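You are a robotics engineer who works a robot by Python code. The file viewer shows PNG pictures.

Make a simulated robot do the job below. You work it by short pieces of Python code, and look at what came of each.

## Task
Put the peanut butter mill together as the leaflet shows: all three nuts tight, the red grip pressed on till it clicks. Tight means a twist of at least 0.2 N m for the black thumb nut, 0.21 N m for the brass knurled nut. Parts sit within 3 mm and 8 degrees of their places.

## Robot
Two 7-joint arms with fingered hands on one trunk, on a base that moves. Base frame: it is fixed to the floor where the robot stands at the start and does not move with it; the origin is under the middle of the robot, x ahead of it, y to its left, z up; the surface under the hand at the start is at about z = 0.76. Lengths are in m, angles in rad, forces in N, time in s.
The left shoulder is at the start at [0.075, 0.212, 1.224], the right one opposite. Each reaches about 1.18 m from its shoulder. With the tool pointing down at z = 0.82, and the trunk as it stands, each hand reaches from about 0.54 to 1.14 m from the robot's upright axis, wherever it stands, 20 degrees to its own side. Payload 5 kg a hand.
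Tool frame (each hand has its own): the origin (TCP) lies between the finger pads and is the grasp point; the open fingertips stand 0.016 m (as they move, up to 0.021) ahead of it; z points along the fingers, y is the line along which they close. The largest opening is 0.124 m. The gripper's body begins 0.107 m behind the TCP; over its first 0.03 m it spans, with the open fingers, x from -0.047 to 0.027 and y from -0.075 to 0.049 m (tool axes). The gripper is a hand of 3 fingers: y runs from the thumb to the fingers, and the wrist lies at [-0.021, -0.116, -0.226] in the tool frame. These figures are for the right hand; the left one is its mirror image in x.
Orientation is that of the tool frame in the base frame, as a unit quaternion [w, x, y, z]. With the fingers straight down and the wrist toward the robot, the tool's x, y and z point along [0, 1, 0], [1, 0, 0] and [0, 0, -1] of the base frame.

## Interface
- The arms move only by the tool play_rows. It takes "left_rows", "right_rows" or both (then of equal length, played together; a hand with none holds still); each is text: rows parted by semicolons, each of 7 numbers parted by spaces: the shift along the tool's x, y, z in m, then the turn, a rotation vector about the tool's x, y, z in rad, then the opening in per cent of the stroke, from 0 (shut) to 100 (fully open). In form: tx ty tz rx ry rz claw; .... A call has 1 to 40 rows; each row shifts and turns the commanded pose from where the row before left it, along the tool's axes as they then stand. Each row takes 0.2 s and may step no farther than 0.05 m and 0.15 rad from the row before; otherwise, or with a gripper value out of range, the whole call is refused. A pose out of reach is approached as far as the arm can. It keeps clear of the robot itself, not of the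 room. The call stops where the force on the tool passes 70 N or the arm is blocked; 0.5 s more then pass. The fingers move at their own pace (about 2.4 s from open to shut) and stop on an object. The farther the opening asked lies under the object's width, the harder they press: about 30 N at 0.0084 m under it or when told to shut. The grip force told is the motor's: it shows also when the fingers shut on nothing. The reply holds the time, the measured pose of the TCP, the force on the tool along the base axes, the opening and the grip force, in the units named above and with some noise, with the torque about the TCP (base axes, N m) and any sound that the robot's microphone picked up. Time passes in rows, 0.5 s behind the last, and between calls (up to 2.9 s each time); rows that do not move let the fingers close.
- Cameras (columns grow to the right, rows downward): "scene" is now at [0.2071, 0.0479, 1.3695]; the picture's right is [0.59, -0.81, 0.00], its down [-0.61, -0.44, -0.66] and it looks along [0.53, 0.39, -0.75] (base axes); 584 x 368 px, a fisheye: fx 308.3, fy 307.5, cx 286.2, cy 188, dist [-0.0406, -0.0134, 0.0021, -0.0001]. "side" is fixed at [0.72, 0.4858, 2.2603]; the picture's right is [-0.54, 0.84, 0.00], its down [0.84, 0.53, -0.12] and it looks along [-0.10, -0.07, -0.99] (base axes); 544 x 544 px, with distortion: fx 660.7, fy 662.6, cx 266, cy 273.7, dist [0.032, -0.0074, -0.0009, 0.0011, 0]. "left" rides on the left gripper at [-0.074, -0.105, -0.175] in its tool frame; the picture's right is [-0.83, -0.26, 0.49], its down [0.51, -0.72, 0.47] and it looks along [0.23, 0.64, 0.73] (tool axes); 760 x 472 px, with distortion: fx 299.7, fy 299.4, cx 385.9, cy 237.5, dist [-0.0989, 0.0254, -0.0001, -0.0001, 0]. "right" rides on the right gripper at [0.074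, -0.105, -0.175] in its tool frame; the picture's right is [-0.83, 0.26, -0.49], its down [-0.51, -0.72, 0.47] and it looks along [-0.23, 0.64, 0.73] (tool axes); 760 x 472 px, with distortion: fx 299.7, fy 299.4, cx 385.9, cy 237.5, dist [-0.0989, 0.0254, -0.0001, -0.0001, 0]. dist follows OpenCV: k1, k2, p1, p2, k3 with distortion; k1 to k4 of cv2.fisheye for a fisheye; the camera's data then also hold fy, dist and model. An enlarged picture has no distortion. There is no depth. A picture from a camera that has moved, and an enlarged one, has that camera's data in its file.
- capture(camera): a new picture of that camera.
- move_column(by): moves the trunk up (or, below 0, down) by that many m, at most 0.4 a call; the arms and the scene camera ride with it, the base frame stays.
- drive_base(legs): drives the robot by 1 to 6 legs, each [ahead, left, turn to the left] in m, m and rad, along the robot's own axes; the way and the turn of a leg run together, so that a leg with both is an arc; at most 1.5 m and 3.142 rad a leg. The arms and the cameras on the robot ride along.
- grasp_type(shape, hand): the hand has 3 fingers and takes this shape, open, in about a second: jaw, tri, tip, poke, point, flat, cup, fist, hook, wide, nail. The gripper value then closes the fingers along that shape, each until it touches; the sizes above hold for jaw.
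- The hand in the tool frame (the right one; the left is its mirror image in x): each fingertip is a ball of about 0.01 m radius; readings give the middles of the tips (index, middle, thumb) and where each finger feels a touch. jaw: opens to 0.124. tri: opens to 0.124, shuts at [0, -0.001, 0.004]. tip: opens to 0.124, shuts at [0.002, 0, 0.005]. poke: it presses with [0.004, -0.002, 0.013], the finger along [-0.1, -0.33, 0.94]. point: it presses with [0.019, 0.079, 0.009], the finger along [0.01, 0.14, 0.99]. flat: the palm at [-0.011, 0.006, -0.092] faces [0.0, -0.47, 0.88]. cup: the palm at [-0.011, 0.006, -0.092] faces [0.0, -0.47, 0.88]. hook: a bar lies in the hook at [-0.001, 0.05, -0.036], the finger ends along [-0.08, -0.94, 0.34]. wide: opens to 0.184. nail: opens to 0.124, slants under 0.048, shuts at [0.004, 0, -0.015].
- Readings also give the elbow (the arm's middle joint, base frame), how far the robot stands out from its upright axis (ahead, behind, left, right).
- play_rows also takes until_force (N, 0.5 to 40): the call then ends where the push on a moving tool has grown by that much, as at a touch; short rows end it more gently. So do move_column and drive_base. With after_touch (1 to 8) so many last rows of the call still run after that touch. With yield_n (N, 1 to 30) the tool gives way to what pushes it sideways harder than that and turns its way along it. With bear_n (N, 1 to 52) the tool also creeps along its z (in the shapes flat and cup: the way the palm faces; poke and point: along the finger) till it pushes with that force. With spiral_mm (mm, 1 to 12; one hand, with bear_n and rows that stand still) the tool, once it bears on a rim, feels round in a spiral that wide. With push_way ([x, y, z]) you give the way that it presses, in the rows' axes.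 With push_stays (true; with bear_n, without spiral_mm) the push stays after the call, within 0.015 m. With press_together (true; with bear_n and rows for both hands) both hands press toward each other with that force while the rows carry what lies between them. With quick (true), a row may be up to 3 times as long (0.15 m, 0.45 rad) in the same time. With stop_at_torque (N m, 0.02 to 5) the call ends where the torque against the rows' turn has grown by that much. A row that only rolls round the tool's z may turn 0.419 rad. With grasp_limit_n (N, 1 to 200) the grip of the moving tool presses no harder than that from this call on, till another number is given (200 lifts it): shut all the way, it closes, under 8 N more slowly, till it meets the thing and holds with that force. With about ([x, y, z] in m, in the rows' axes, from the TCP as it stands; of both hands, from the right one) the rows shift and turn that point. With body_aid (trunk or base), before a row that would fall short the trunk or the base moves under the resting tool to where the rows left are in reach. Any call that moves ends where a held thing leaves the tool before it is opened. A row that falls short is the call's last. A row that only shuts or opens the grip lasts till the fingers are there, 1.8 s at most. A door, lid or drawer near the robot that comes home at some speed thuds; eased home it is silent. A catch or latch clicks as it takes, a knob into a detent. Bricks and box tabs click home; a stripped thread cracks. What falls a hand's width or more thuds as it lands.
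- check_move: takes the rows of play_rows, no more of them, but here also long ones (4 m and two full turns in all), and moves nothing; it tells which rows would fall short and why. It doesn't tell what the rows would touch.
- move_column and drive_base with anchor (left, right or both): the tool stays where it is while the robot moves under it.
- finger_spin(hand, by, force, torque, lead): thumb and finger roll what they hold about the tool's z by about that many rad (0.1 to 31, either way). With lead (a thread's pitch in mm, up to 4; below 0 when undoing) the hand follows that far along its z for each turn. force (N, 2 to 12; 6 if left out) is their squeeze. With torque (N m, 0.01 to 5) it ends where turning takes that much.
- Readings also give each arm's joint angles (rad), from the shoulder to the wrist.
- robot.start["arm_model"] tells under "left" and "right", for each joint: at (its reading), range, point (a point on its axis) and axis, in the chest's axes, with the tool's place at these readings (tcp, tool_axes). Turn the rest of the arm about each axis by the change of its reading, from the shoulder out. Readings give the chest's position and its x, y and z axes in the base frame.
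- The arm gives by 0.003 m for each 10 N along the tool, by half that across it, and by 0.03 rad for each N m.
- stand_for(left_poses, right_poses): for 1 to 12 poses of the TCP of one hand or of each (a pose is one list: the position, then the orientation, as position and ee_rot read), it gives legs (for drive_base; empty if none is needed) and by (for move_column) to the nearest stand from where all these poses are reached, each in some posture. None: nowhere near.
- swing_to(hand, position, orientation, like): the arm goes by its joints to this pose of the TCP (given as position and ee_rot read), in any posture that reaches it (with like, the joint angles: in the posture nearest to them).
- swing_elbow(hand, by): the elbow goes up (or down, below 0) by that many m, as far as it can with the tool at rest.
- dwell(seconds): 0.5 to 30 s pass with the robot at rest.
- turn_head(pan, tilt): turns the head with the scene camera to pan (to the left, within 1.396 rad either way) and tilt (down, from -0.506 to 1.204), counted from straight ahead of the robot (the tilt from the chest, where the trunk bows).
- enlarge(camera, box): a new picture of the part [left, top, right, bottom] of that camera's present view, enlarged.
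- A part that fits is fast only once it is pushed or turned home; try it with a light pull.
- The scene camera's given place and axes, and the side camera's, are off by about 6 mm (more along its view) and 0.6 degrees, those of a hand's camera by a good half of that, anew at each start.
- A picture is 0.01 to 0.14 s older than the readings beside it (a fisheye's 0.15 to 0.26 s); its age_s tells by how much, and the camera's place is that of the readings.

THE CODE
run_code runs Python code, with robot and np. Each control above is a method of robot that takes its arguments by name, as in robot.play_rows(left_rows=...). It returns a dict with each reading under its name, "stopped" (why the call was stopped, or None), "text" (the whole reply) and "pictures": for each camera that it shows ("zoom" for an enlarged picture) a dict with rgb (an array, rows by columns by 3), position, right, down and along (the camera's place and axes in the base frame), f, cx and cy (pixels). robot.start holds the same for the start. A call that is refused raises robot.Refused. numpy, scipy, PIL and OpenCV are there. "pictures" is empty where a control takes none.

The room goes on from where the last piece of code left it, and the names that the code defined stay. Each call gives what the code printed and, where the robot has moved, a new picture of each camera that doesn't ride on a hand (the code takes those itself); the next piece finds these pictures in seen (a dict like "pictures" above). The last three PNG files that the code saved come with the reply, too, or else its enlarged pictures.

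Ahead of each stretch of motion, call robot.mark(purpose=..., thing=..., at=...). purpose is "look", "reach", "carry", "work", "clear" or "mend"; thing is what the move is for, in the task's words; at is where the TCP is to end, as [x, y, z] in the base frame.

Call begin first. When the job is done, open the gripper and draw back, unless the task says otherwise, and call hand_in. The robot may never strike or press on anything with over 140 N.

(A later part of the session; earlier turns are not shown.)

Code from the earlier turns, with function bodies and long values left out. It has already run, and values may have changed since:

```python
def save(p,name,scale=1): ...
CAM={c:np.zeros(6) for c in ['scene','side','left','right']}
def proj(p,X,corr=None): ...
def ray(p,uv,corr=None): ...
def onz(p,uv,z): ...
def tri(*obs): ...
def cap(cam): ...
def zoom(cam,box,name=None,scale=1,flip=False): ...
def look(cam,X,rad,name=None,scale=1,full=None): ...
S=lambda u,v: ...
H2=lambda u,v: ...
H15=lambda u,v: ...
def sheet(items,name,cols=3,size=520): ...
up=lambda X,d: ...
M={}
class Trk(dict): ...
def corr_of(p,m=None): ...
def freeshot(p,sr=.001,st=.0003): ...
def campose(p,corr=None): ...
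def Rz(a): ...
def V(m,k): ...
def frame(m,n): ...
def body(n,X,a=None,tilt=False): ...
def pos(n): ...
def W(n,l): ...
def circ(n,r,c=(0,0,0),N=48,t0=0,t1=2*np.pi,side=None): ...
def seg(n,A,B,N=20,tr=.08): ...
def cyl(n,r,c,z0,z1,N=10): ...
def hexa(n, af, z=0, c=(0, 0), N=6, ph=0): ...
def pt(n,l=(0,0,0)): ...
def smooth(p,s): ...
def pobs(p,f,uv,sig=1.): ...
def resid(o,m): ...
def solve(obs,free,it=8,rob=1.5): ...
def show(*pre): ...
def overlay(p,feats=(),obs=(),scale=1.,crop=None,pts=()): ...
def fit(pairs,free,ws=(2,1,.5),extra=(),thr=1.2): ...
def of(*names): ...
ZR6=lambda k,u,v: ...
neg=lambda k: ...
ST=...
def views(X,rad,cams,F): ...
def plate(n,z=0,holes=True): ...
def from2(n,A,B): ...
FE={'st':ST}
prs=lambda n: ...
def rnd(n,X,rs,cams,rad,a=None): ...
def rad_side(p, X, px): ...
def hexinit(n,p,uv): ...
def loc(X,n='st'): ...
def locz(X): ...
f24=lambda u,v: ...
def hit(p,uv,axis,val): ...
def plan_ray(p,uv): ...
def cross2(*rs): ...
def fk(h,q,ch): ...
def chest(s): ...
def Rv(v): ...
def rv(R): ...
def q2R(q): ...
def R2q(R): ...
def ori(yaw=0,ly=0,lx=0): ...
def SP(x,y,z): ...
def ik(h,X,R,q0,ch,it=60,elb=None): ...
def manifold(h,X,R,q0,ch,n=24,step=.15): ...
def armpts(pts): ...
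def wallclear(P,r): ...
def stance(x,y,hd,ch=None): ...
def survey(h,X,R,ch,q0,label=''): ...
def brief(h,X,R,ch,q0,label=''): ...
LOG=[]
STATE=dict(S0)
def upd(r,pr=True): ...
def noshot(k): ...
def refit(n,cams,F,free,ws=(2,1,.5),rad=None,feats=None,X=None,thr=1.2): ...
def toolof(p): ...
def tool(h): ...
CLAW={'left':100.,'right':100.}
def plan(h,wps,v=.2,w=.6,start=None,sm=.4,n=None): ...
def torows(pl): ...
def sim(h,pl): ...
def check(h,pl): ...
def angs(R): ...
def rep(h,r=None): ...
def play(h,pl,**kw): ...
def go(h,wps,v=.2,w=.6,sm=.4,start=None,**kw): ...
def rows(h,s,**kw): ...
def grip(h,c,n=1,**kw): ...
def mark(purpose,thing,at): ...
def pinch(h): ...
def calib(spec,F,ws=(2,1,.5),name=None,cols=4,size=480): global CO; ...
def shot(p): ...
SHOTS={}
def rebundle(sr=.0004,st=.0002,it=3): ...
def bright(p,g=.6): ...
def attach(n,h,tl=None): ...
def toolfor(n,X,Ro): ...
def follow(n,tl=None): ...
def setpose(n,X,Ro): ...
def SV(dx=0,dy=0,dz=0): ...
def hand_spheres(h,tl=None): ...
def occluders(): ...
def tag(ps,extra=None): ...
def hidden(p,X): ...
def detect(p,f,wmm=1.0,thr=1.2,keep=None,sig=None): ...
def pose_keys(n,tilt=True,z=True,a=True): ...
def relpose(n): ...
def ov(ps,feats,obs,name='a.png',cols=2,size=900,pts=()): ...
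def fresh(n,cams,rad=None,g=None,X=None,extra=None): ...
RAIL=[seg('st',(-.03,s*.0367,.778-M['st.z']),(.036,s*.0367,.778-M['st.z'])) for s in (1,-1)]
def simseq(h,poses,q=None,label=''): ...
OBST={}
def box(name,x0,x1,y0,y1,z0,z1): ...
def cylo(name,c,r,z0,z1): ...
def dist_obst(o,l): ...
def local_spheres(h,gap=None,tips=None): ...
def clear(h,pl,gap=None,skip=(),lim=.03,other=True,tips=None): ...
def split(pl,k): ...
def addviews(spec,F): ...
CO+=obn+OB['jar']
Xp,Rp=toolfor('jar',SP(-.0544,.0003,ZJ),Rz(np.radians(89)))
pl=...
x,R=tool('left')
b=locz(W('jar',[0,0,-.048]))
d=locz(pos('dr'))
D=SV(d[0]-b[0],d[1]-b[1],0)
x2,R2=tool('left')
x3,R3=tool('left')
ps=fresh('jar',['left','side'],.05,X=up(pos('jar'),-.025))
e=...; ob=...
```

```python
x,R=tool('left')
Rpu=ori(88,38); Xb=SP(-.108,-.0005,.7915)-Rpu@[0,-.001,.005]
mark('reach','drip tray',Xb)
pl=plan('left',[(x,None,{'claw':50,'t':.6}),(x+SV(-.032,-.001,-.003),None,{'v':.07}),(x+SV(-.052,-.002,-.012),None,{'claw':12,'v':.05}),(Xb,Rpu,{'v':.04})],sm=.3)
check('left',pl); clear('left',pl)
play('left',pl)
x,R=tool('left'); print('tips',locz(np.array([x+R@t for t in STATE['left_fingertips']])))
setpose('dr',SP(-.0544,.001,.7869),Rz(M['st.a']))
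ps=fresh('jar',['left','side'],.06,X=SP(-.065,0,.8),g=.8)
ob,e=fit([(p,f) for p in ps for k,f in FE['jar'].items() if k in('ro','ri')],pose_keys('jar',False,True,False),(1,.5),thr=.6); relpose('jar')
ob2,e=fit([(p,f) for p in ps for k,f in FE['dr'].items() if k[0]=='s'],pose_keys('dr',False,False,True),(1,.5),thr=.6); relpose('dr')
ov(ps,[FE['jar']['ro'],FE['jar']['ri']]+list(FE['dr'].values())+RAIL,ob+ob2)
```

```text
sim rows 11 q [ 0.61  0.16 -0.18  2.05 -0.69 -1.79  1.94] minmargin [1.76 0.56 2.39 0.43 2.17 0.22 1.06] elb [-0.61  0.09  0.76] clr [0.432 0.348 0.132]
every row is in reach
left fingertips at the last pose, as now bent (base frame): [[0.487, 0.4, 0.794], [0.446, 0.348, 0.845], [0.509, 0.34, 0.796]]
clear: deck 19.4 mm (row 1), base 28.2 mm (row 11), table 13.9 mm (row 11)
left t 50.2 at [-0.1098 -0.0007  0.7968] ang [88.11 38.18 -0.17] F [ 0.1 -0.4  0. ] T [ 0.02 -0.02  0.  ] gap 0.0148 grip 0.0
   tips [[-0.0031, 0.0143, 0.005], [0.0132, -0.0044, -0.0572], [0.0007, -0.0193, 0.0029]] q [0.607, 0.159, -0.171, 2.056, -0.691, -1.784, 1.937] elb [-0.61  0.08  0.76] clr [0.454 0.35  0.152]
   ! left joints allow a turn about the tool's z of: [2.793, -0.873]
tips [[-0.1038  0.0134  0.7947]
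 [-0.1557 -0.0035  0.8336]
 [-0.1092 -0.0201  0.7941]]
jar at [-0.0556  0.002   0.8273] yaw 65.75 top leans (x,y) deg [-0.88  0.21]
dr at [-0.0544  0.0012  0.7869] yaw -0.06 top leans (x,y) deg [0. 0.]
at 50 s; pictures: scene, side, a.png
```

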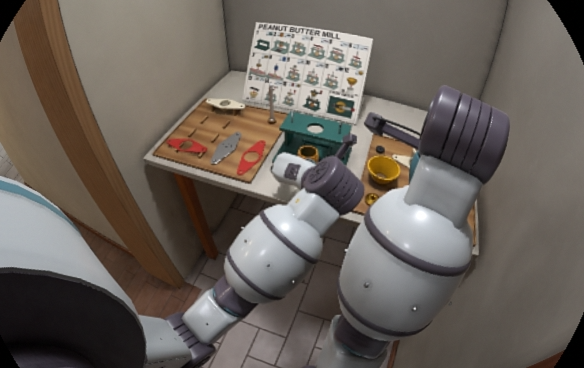

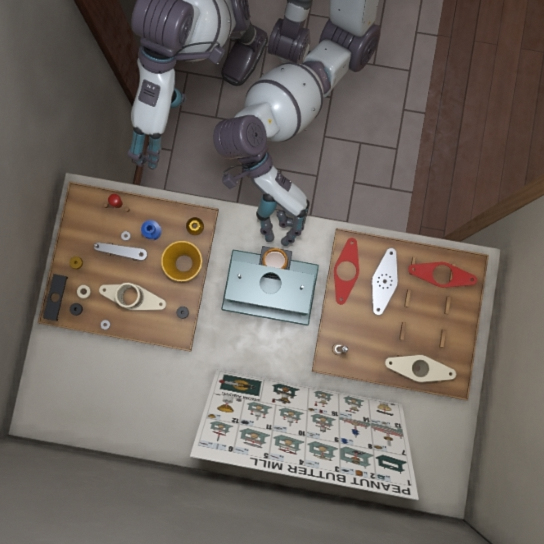

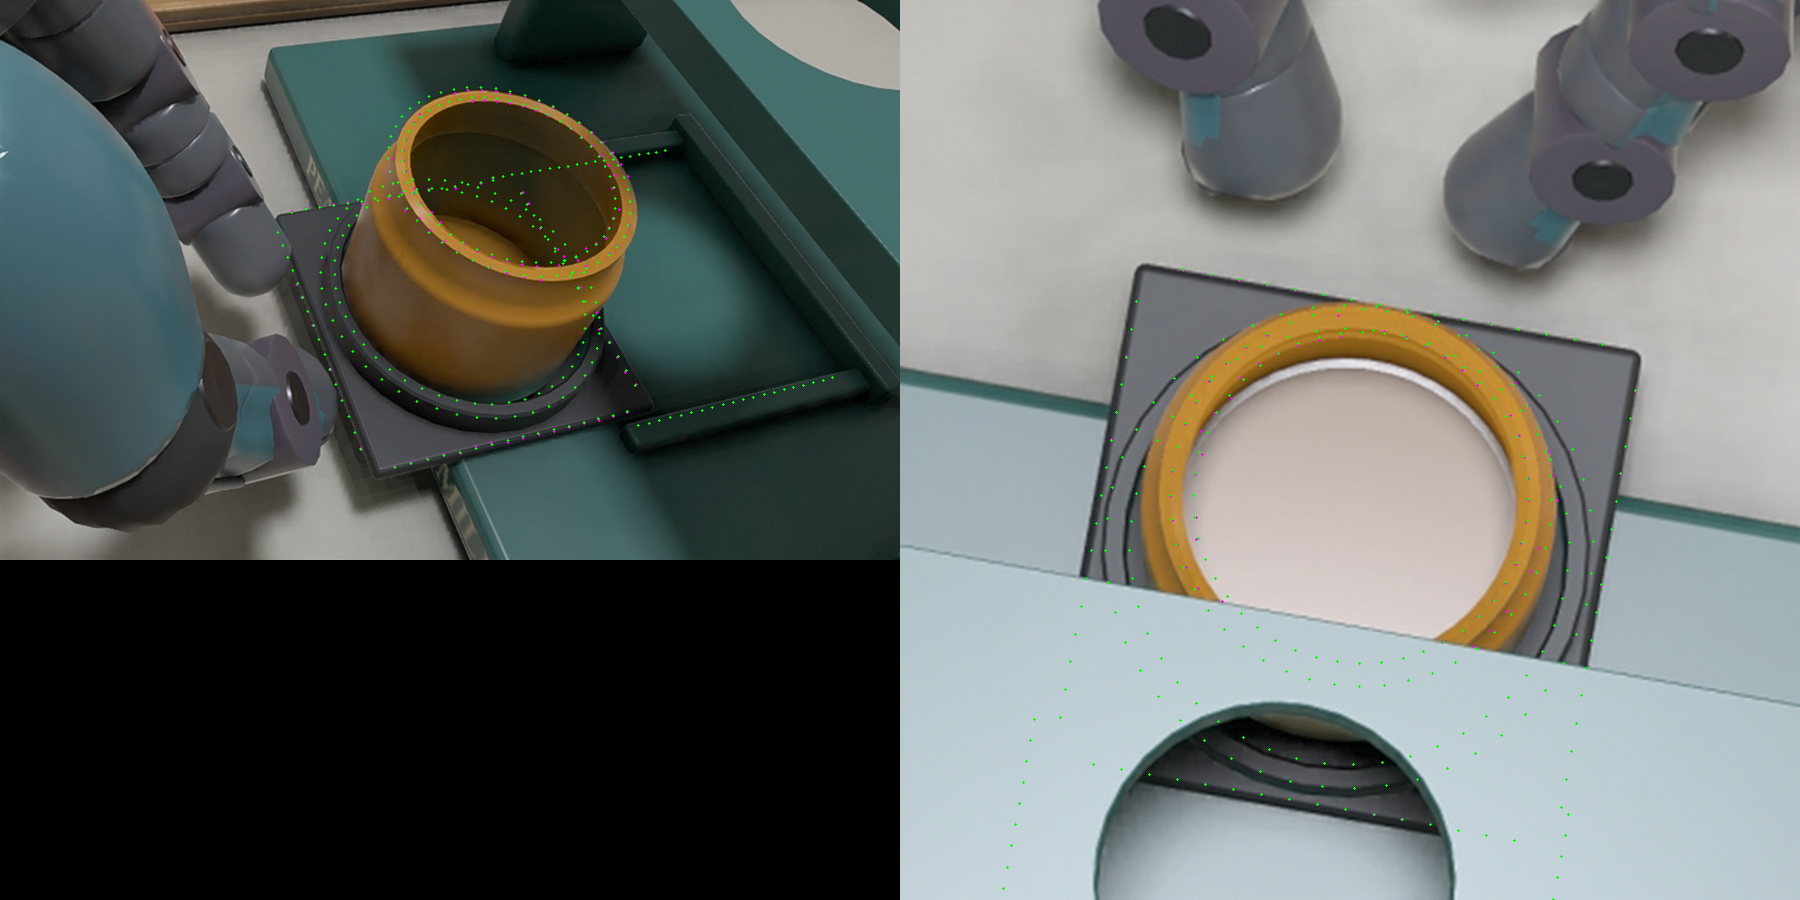

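```python
x,R=tool('left')
Xe=x+SV(.072,.0085,-.002)
mark('work','drip tray',Xe)
pl=plan('left',[(x+SV(.007,.0085,-.002),None),(Xe,None)],v=.025,sm=.2); clear('left',pl)
play('left',pl,until_force=4)
x,R=tool('left'); print('tips',locz(np.array([x+R@t for t in STATE['left_fingertips']])))
setpose('dr',SP(.001,0,.7869),Rz(M['st.a'])); setpose('jar',SP(0,-.0005,.8273),np.eye(3))
ps=fresh('jar',['left','side'],.06,X=SP(-.0,0,.8),g=.8)
ov(ps,[FE['jar']['ro'],FE['jar']['ri']]+list(FE['dr'].values())+RAIL,[])
```

```text
clear: deck 15.3 mm (row 17), base 6.1 mm (row 17), table 14.1 mm (row 17)
left t 54.1 at [-0.0392  0.0094  0.7941] ang [88.08 38.14 -0.11] F [-1.9 -0.1  0.4] T [ 0.01  0.01 -0.02] gap 0.0155 grip 0.0
   tips [[-0.0015, 0.0176, 0.0056], [0.0124, -0.0038, -0.0556], [0.0009, -0.018, 0.0035]] q [0.724, 0.173, -0.14, 1.894, -0.639, -1.723, 1.943] elb [-0.56  0.08  0.77] clr [0.435 0.358 0.107]
   ! left_touch: [[0.0055, 0.0172, 0.0154], -, [-0.0042, -0.0156, 0.0116]]
   ! left joints allow a turn about the tool's z of: [2.793, -1.222]
tips [[-0.034   0.0269  0.7906]
 [-0.0834  0.0072  0.8301]
 [-0.0384 -0.0086  0.7908]]
at 54 s; pictures: scene, side, a.png
```

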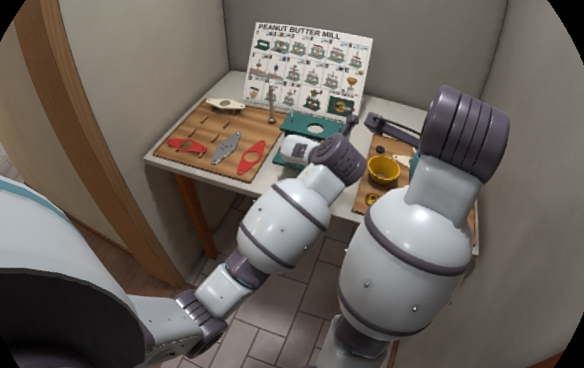

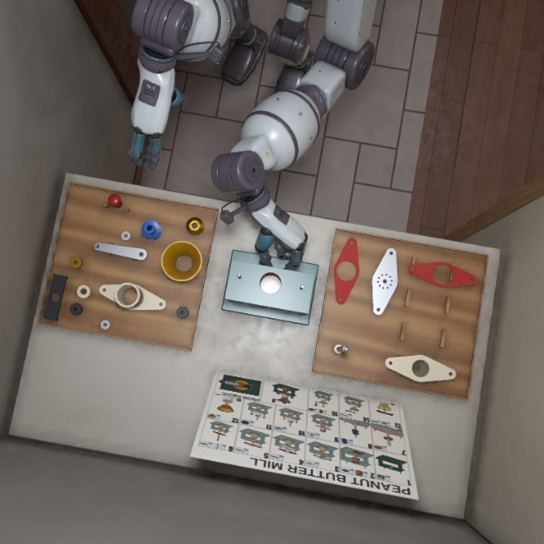

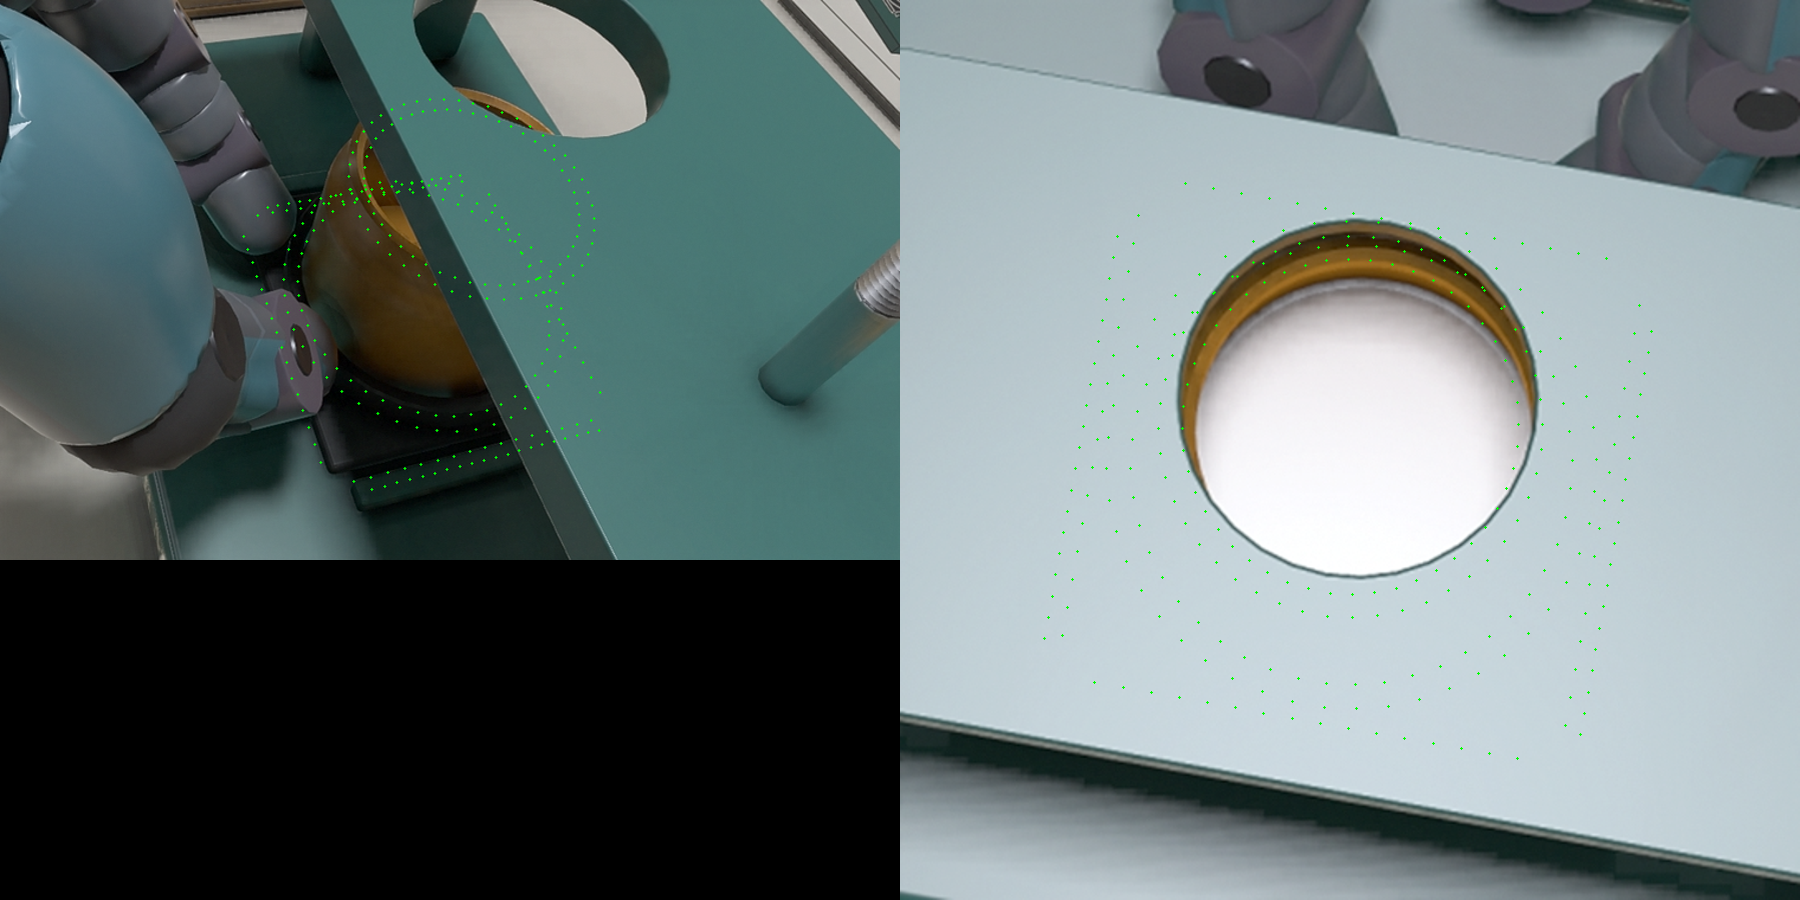

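```python
def deckvis(p):
    C=locz(campose(p)[1]); zd=M['st.z']
    def k(uv,X):
        l=locz(X); ok=np.ones(len(X),bool)
        for z in (zd,zd-.0095):
            t=(z-C[2])/(l[:,2]-C[2]); q=C+(l-C)*t[:,None]
            ok&=~((l[:,2]<z-.001)&(q[:,0]>-.0355)&(q[:,0]<.0515)&(np.abs(q[:,1])<.0915)&(np.hypot(q[:,0],q[:,1])>.0215))
        return ok
    return k
def localize(ps,feats=None,ws=(1.5,.7,.4),sr=.002,st=.001):
    fs=feats or ST; keys=set()
    for p in ps: keys|=set(freeshot(p,sr,st))
    ob,e=fit([(p,f) for p in ps for k,f in fs.items() if not(p['cam']=='side' and k[0]=='s')],keys,ws)
    print('localize res %.2f'%e,{shot(p):(np.array([M[f'{shot(p)}_{i}'] for i in range(6)])*1000).round(1).tolist() for p in ps}); return ob
pw=tag([look('left',pos('st'),.09)]); obl=localize([pw[0],ps[0]])
setpose('jar',SP(0,.0015,.8273),np.eye(3)); setpose('dr',SP(.0015,.001,.7869),Rz(M['st.a']))
for w in (1.2,.7,.4):
    ob=[detect(p,FE['jar'][k],w,.6,deckvis(p)) for p in ps for k in ('ro','ri','b') if not(p['cam']=='side' and k=='b')]; solve(ob,pose_keys('jar',False,False,False))
    ob2=[detect(ps[0],FE['dr'][k],w,.5,deckvis(ps[0])) for k in ('s1','s2')]; solve(ob2,pose_keys('dr',False,False,True))
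relpose('jar'); relpose('dr')
ov(ps,[FE['jar']['ro'],FE['jar']['ri'],FE['jar']['b'],FE['dr']['s1'],FE['dr']['s2']]+RAIL,ob+ob2+obl)
```

```text
localize res 1.02 {'left@24': [-3.7, 6.7, -1.2, -2.0, 1.0, 0.4]}
jar at [-0.0002  0.0014  0.8273] yaw -22.98 top leans (x,y) deg [0. 0.]
dr at [0.0008 0.0008 0.7869] yaw -0.19 top leans (x,y) deg [0. 0.]
at 54 s; pictures: a.png
```

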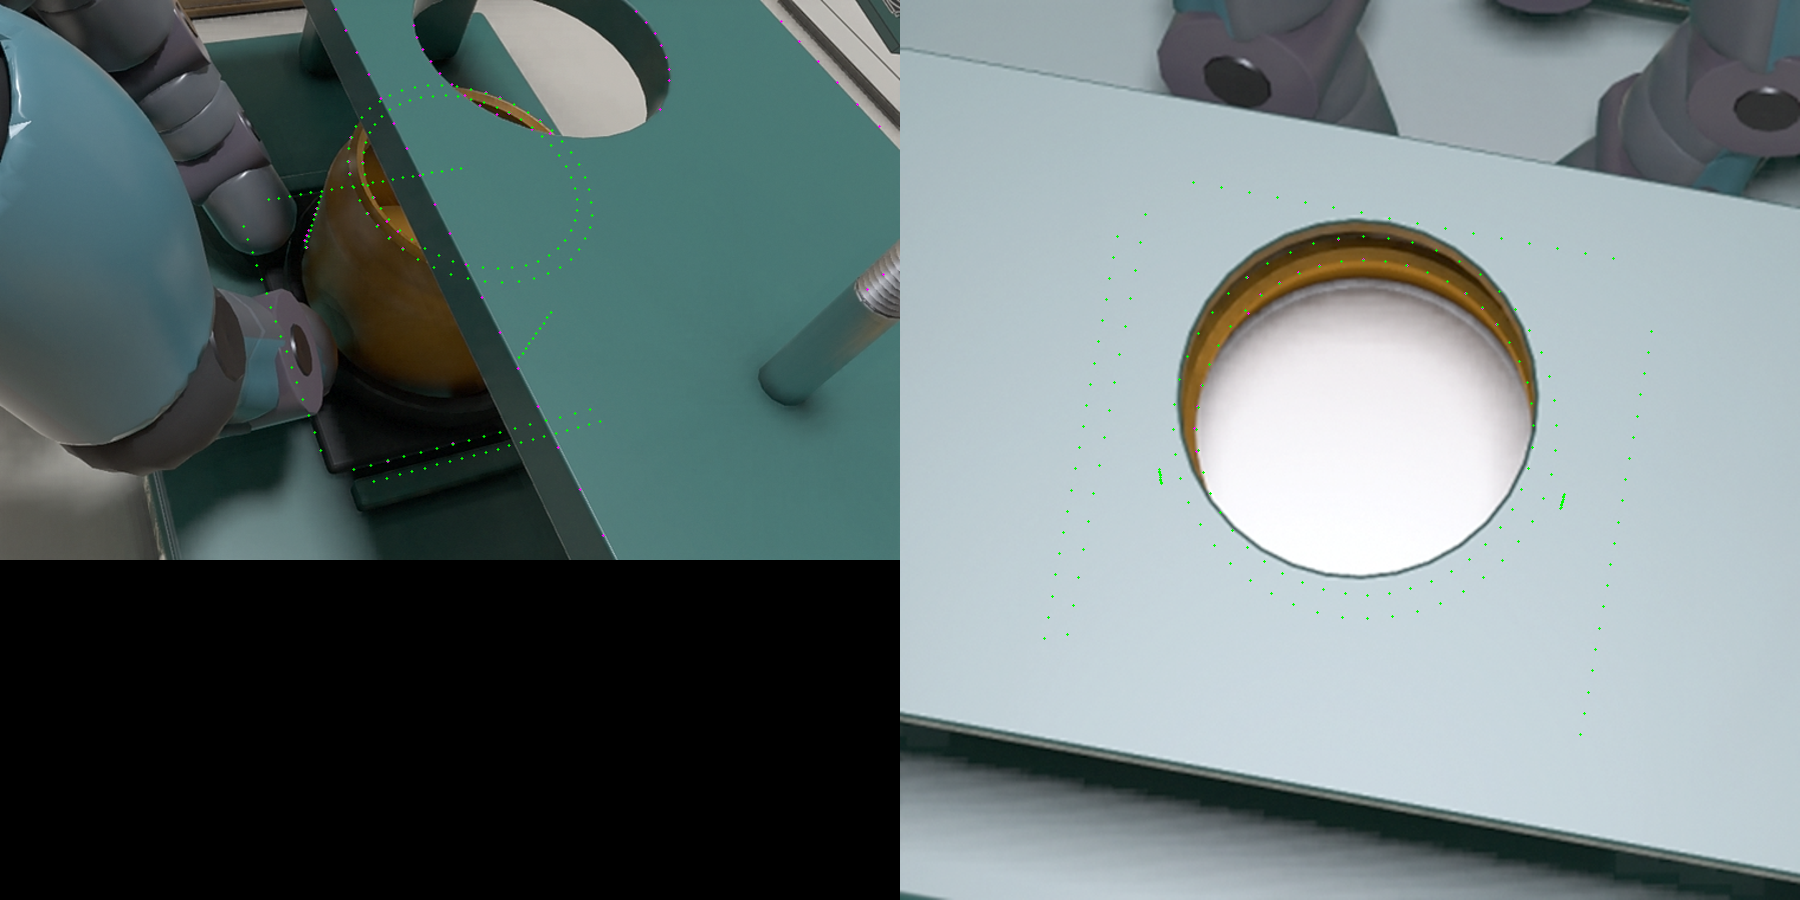

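```python
x,R=tool('left')
cylo('jar',(0,0),.0275,.77,.828)
Rs_=ori(np.degrees(M['spt.a']-M['st.a'])); Gs=up(pos('spt'),-.0015); Xs=Gs-Rs_@[.003,0,.005]
pl=plan('left',[(x+SV(-.045,0,.012),None,{'v':.1}),(SP(-.11,.08,.87),ori(60,28)),(SP(-.02,.27,.90),ori(15,8),{'claw':60}),(up(Xs,.05),Rs_)],v=.2,w=.65)
check('left',pl); clear('left',pl,gap=.03); clear('left',[(up(Xs,.05),Rs_,100)])
mark('reach','spout plate',Xs)
play('left',pl)
r=upd(robot.grasp_type(shape='jaw',hand='left'),False); CLAW['left']=100; rep('left',r)
F={c:cap(c) for c in CAM}; save(F['left'],'b.png',1.3)
ps=fresh('jar',['right','scene'],.06,X=SP(0,0,.80),g=.8); localize(tag([look('right',pos('st'),.1),look('scene',pos('st'),.1)]))
for w in (1.2,.7,.4):
    ob=[detect(p,FE['jar'][k],w,.6,deckvis(p)) for p in ps for k in ('b',)]; solve(ob,pose_keys('jar',False,False,False))
    ob2=[detect(p,FE['dr'][k],w,.5,deckvis(p)) for p in ps for k in ('s1','s2')]; solve(ob2,pose_keys('dr',False,False,True))
relpose('jar'); relpose('dr')
ov(ps,[FE['jar']['ro'],FE['jar']['b']]+list(FE['dr'].values()),ob+ob2)
```

```text
sim rows 20 q [ 1.07  0.88 -0.06  1.17  0.78 -1.19 -0.01] minmargin [1.74 0.57 2.32 0.3  2.08 0.24 1.06] elb [-0.43  0.34  0.99] clr [0.064 0.357 0.111]
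every row is in reach
left fingertips at the last pose, as now bent (base frame): [[0.585, 0.788, 0.847], [0.56, 0.794, 0.908], [0.551, 0.777, 0.849]]
clear: deck 21.3 mm (row 1), base 5.8 mm (row 1), table 13.8 mm (row 1), jar 6.9 mm (row 1)
clear: 
left t 58.7 at [0.1188 0.3535 0.8513] ang [ 0.15  0.08 -0.24] F [-0.3  0.1  0.5] T [ 0.    0.01 -0.01] gap 0.0728 grip 0.1
   tips [[0.0005, 0.0466, 0.005], [0.0124, -0.0038, -0.0556], [-0.0002, -0.0477, 0.004]] q [1.075, 0.873, -0.044, 1.168, 0.775, -1.201, -0.023] elb [-0.43  0.34  0.98] clr [0.065 0.591 0.171]
   ! left joints allow a turn about the tool's z of: [1.047, -2.094]
left t 59.6 at [0.1187 0.3526 0.8501] ang [ 0.08 -0.07 -0.2 ] F [ 0.2 -0.3 -0.2] T [-0.02  0.01 -0.02] gap 0.1208 grip 0.2
   tips [[-0.0075, 0.071, 0.0036], [0.0151, 0.0641, 0.0049], [-0.0003, -0.072, 0.0015]] q [1.073, 0.873, -0.044, 1.169, 0.773, -1.199, -0.021] elb [-0.43  0.34  0.99] clr [0.065 0.591 0.171]
localize res 0.31 {'right@5': [0.2, -0.7, -1.2, -0.1, -0.4, 0.5], 'scene@13': [-0.0, -0.3, -0.2, 0.2, -0.0, 0.6]}
jar at [-0.0009  0.0008  0.8273] yaw -22.98 top leans (x,y) deg [0. 0.]
dr at [ 0.0008 -0.0001  0.7869] yaw 0.21 top leans (x,y) deg [0. 0.]
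at 60 s; pictures: scene, side, b.png, a.png
```

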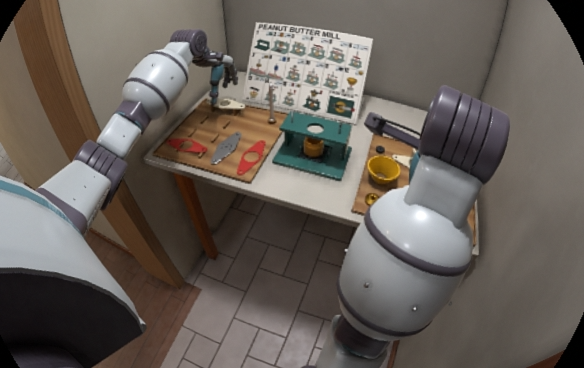

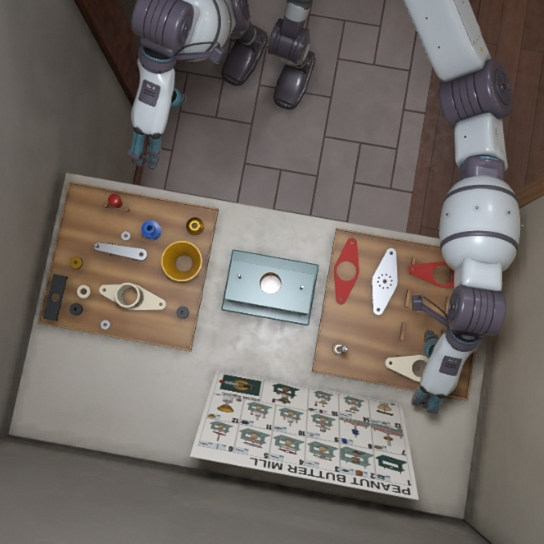

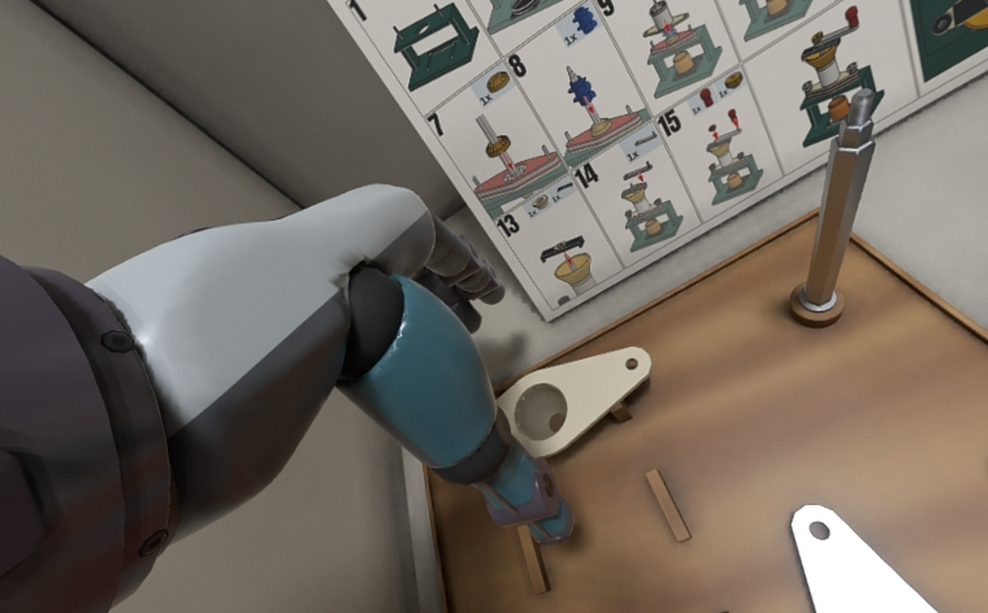

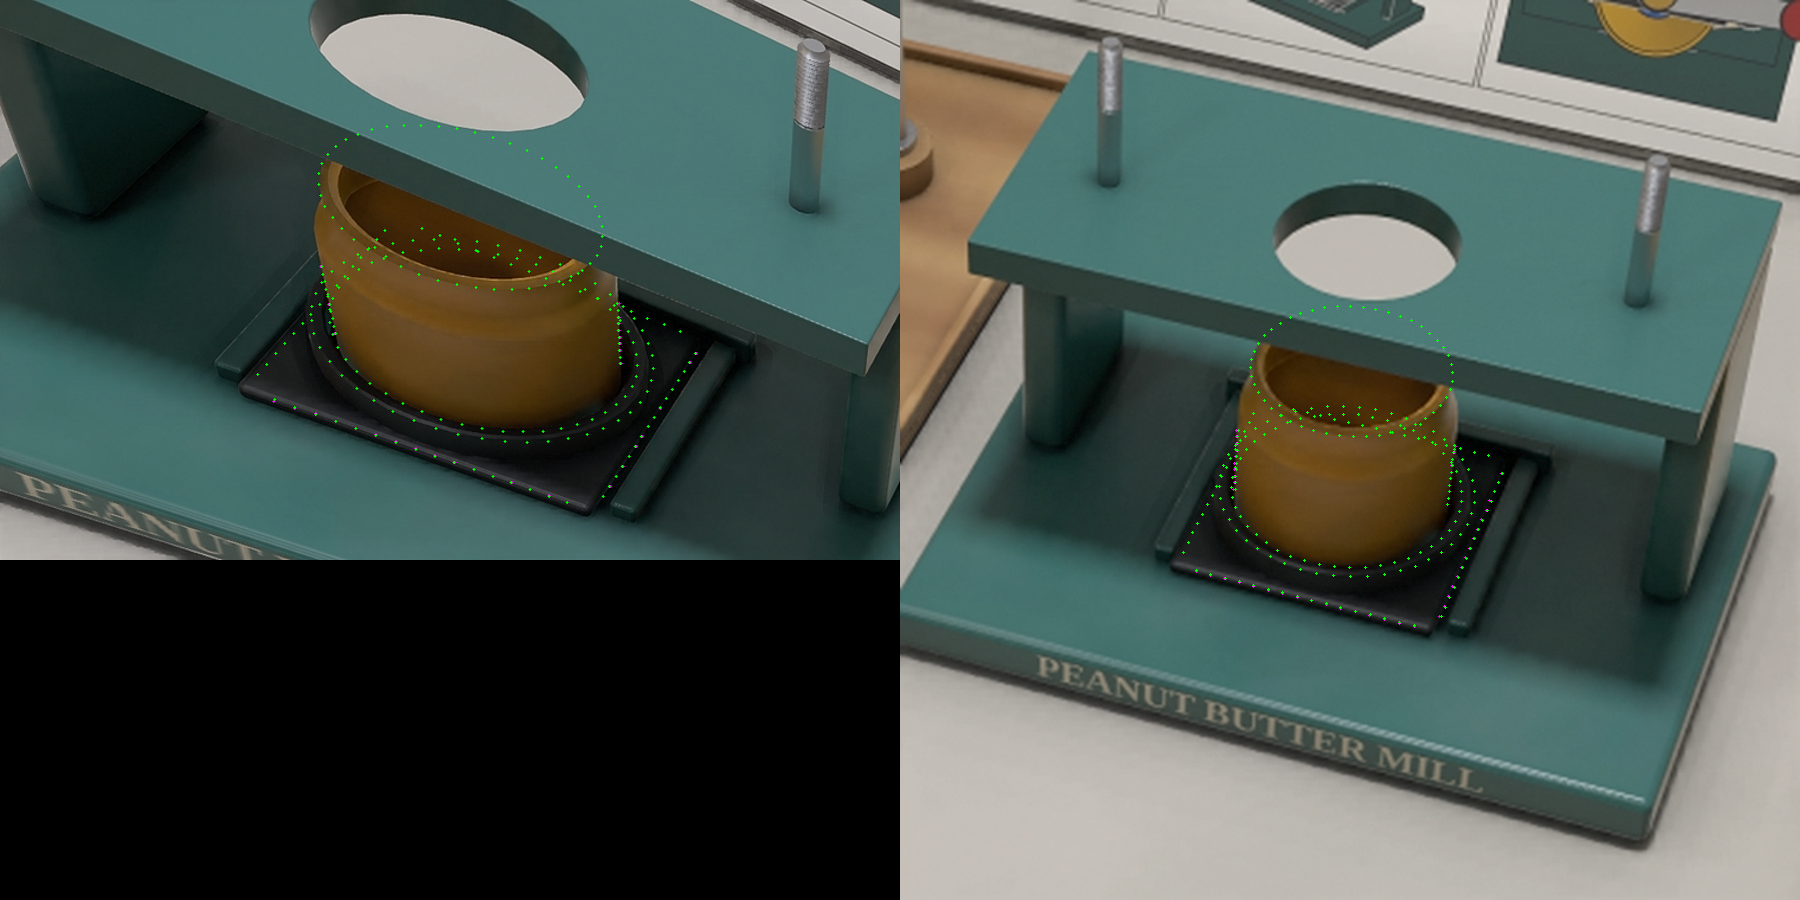

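```python
obn=calib({'left':['spt','stp']},F,name='a.png',cols=2,size=800)
CO+=obn+obl; rebundle(.002,.0005)
for s in SHOTS:
    if s+'_0' in M: print(s,np.array([M[f'{s}_{i}'] for i in range(6)])*1000)
Rs_=ori(np.degrees(M['spt.a']-M['st.a'])); Gs=up(pos('spt'),-.0015); Xs=Gs-Rs_@[.003,0,.005]
x,R=tool('left')
go('left',[(up(Xs,.012),Rs_,{'claw':58,'t':.9}),(Xs,Rs_,{'v':.03})],sm=.3)
print('aim',locz(Xs))
```

```text
new res 0.5
left@2 [-1.1907  5.5318 -0.096  -1.6749 -1.6152  0.0749]
bundle 0.6493657578250556
scene_0=0.0021(1.4)  scene_1=-0.0057(1.6)  scene_2=-0.0005(1.6)  scene_3=0.0048(0.8)  scene_4=0.0052(0.6)  scene_5=-0.0034(1.1)
side_0=-0.0044(0.6)  side_1=-0.0027(0.5)  side_2=-0.0105(1.1)  side_3=-0.0001(0.7)  side_4=0.0009(1.0)  side_5=0.0015(1.5)
left_0=-0.0009(1.0)  left_1=-0.0060(1.0)  left_2=-0.0090(1.1)  left_3=-0.0031(0.4)  left_4=0.0035(0.4)  left_5=-0.0005(0.7)
right_0=-0.0030(1.5)  right_1=0.0038(1.4)  right_2=0.0018(1.5)  right_3=0.0001(0.8)  right_4=-0.0009(0.6)  right_5=0.0020(0.7)
st.x=0.5967(0.4)  st.y=0.4134(0.4)  st.z=0.8672(0.6)  st.a=0.4021(1.1)  st.sy=0.0660(0.1)  st.sh=0.0400(0.0)  st.sr=0.0029(0.0)  st.hr=0.0225(0.0)  st.x0=-0.0339(0.0)  st.x1=0.0498(0.1)  st.hy=0.0897(0.1)  st.th=0.0100(0.0)
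left@0 [ 0.2345 -0.802  -1.724   0.2035  0.7192 -0.1137]
scene@1 [ 0.1796 -0.2512 -0.1441 -0.016  -0.0002  0.0506]
left@2 [ 0.8153 -2.2963  1.2604 -0.2319  0.41   -0.1766]
right@3 [ 0.2168  1.2283  0.5377  0.0896  0.3405 -0.3138]
left@4 [ 0.0338 -2.5818  0.9913  0.6596 -0.4973  0.1589]
right@5 [-0.9594 -0.2769 -0.0834 -0.085  -0.3779  0.3942]
scene@6 [-0.0045 -0.2174  0.1008  0.0644  0.0519 -0.0851]
scene@13 [-0.0167 -0.3329 -0.1858  0.211  -0.039   0.6131]
left@15 [ 0.3541 -0.9065 -1.845   0.2264 -0.0165  0.212 ]
left@24 [-3.003   3.9407 -0.5875 -0.2276  0.407   0.3074]
left@26 [ 1.346   1.1582 -0.3505 -0.7538 -0.8815 -0.4094]
left t 61.6 at [0.1186 0.3499 0.804 ] ang [ 0.03 -0.02 -0.3 ] F [ 0.4 -0.4  0.4] T [-0.02 -0.    0.01] gap 0.0712 grip 0.0
   tips [[-0.0072, 0.0447, 0.0054], [0.0148, 0.0448, 0.0061], [-0.0001, -0.0455, 0.0039]] q [1.04, 0.843, -0.045, 1.126, 0.764, -1.126, -0.04] elb [-0.43  0.33  0.97] clr [0.07  0.589 0.143]
   ! left joints allow a turn about the tool's z of: [1.047, -2.094]
aim [0.1194 0.3515 0.8015]
at 62 s; pictures: scene, side, a.png
```

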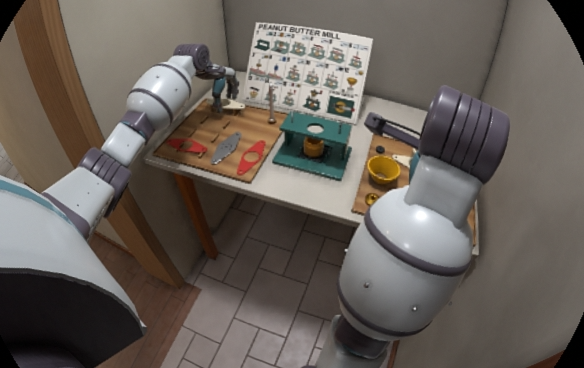

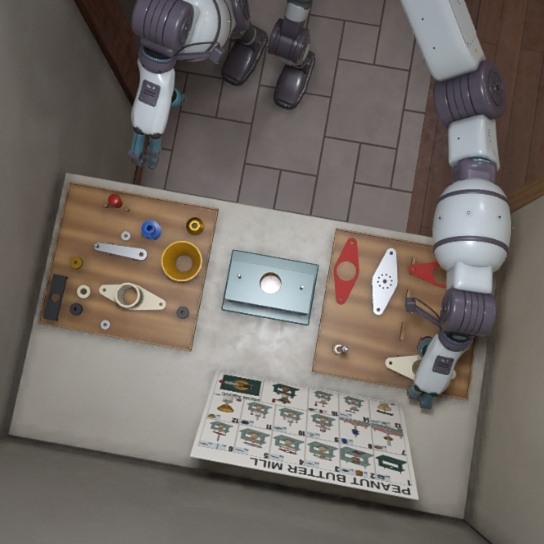

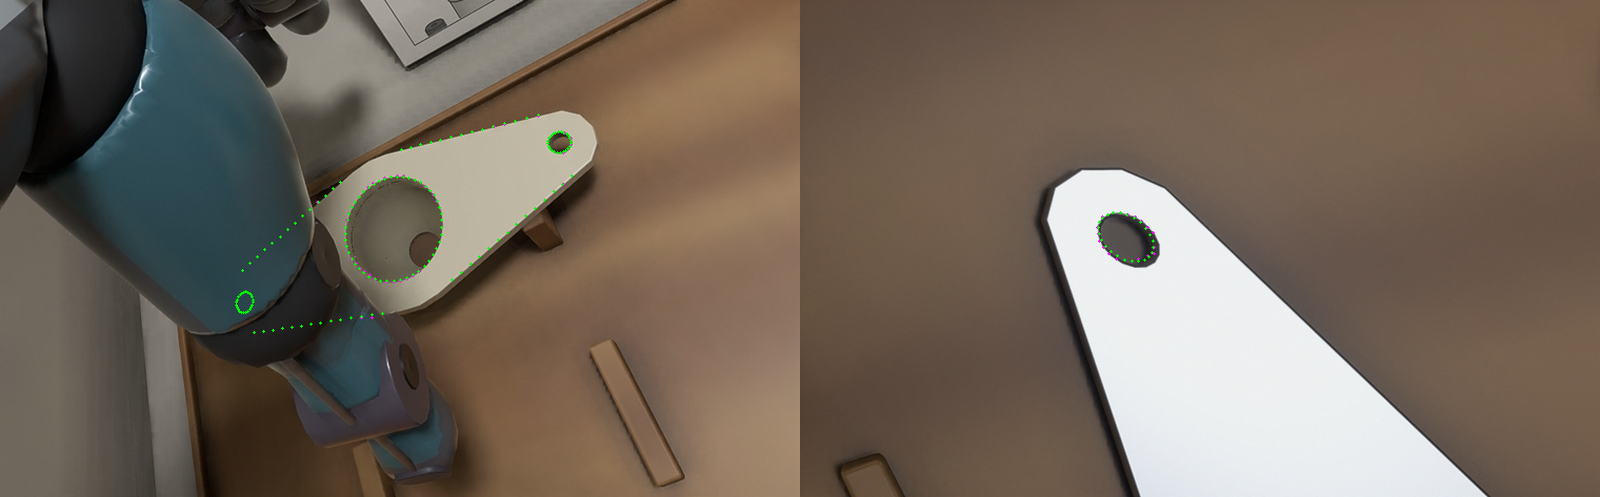

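```python
M['stl.hr']=.0042
FE['stp']['hL']=circ('stp','stl.hr',(0,'st.sy',0),24); FE['stp']['hR']=circ('stp','stl.hr',(0,neg('st.sy'),0),24)
x,R=tool('left'); print(locz(x),angs(R))
def inhand(n,h,feats=None,rad=None,ws=(2.5,1,.5),free=None,name='a.png',X=None,thr=1.2,g=None):
    """pose of n in the hand camera's own frame; the model is left as it was"""
    keep={k:M[k] for k in M if k.startswith(n+'.')}
    ps=fresh(n,[h],rad,X=X,g=g); p=ps[0]; p['shot']='none'; fs=list((feats or FE[n]).values())
    ob,e=fit([(p,f) for f in fs],free or pose_keys(n,False),ws,thr=thr); Ro,o=frame(M,n); x,R=toolof(p)
    if name: ov(ps,fs,ob,name,1,1000,[x+R@t for t in STATE[h+'_fingertips']])
    print(n,'res %.2f'%e,'seen at',locz(o),'in tool',R.T@(o-x),'yaw to tool %.2f'%(np.degrees(M.get(n+'.a',0)-M['st.a'])-angs(R)[0]))
    M.update(keep); return o,Ro
o,Ro=inhand('spt','left')
for i in range(3): print(locz(tool('left')[0]))
print([ (l['t'],l['chest position']) for l in LOG[-6:]])
```

```text
[0.1186 0.3499 0.804 ] [ 0.028  -0.0201 -0.3007]
spt res 0.22 seen at [0.1187 0.3544 0.7983] in tool [0.0045 0.0001 0.0056] yaw to tool -0.06
[0.1186 0.3499 0.804 ]
[0.1186 0.3499 0.804 ]
[0.1186 0.3499 0.804 ]
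[(46.4, [-0.0667, -0.0418, 1.2329]), (50.2, [-0.0667, -0.0417, 1.2329]), (54.1, [-0.0669, -0.0419, 1.2327]), (58.7, [-0.067, -0.0417, 1.2329]), (59.6, [-0.0666, -0.0417, 1.2329]), (61.6, [-0.0666, -0.0417, 1.2329])]
at 62 s; pictures: a.png
```

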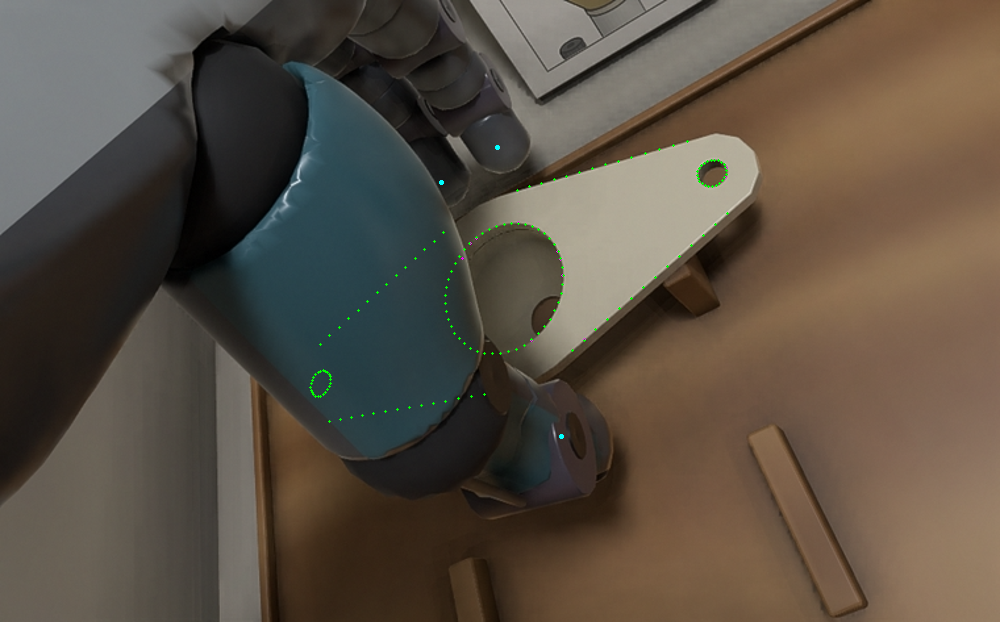

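```python
rows('left','0.001 0 0.003 0 0 0 58; 0 0 0 0 0 0 58; 0 0 0 0 0 0 35; 0 0 0 0 0 0 35',grasp_limit_n=12)
o,Ro=inhand('spt','left',free=pose_keys('spt'))
print(np.degrees(rv(Ro))-[0,0,np.degrees(M['st.a'])])
```

```text
left t 63.5 at [0.1195 0.3515 0.8007] ang [ 0.15 -0.11 -0.19] F [ 0.1 -0.5  0. ] T [-0.03 -0.01  0.01] gap 0.0512 grip 11.8
   tips [[-0.0089, 0.0339, 0.0052], [0.0165, 0.0345, 0.0054], [-0.0002, -0.0361, 0.0027]] q [1.038, 0.84, -0.045, 1.122, 0.763, -1.121, -0.042] elb [-0.43  0.33  0.97] clr [0.071 0.589 0.141]
   ! left_mean force: [0.21, 0.07, 0.12]
   ! left_touch: [[-0.007, 0.0267, 0.0053], [0.0137, 0.0279, 0.0052], [0.0007, -0.028, 0.0023]]
   ! right_mean force: [0.16, 0.09, -0.08]
   ! left joints allow a turn about the tool's z of: [1.047, -2.094]
spt res 0.14 seen at [0.1201 0.3561 0.7985] in tool [0.0046 0.0006 0.0022] yaw to tool -0.11
[0.     0.     0.0411]
at 64 s; pictures: scene, side, a.png
```

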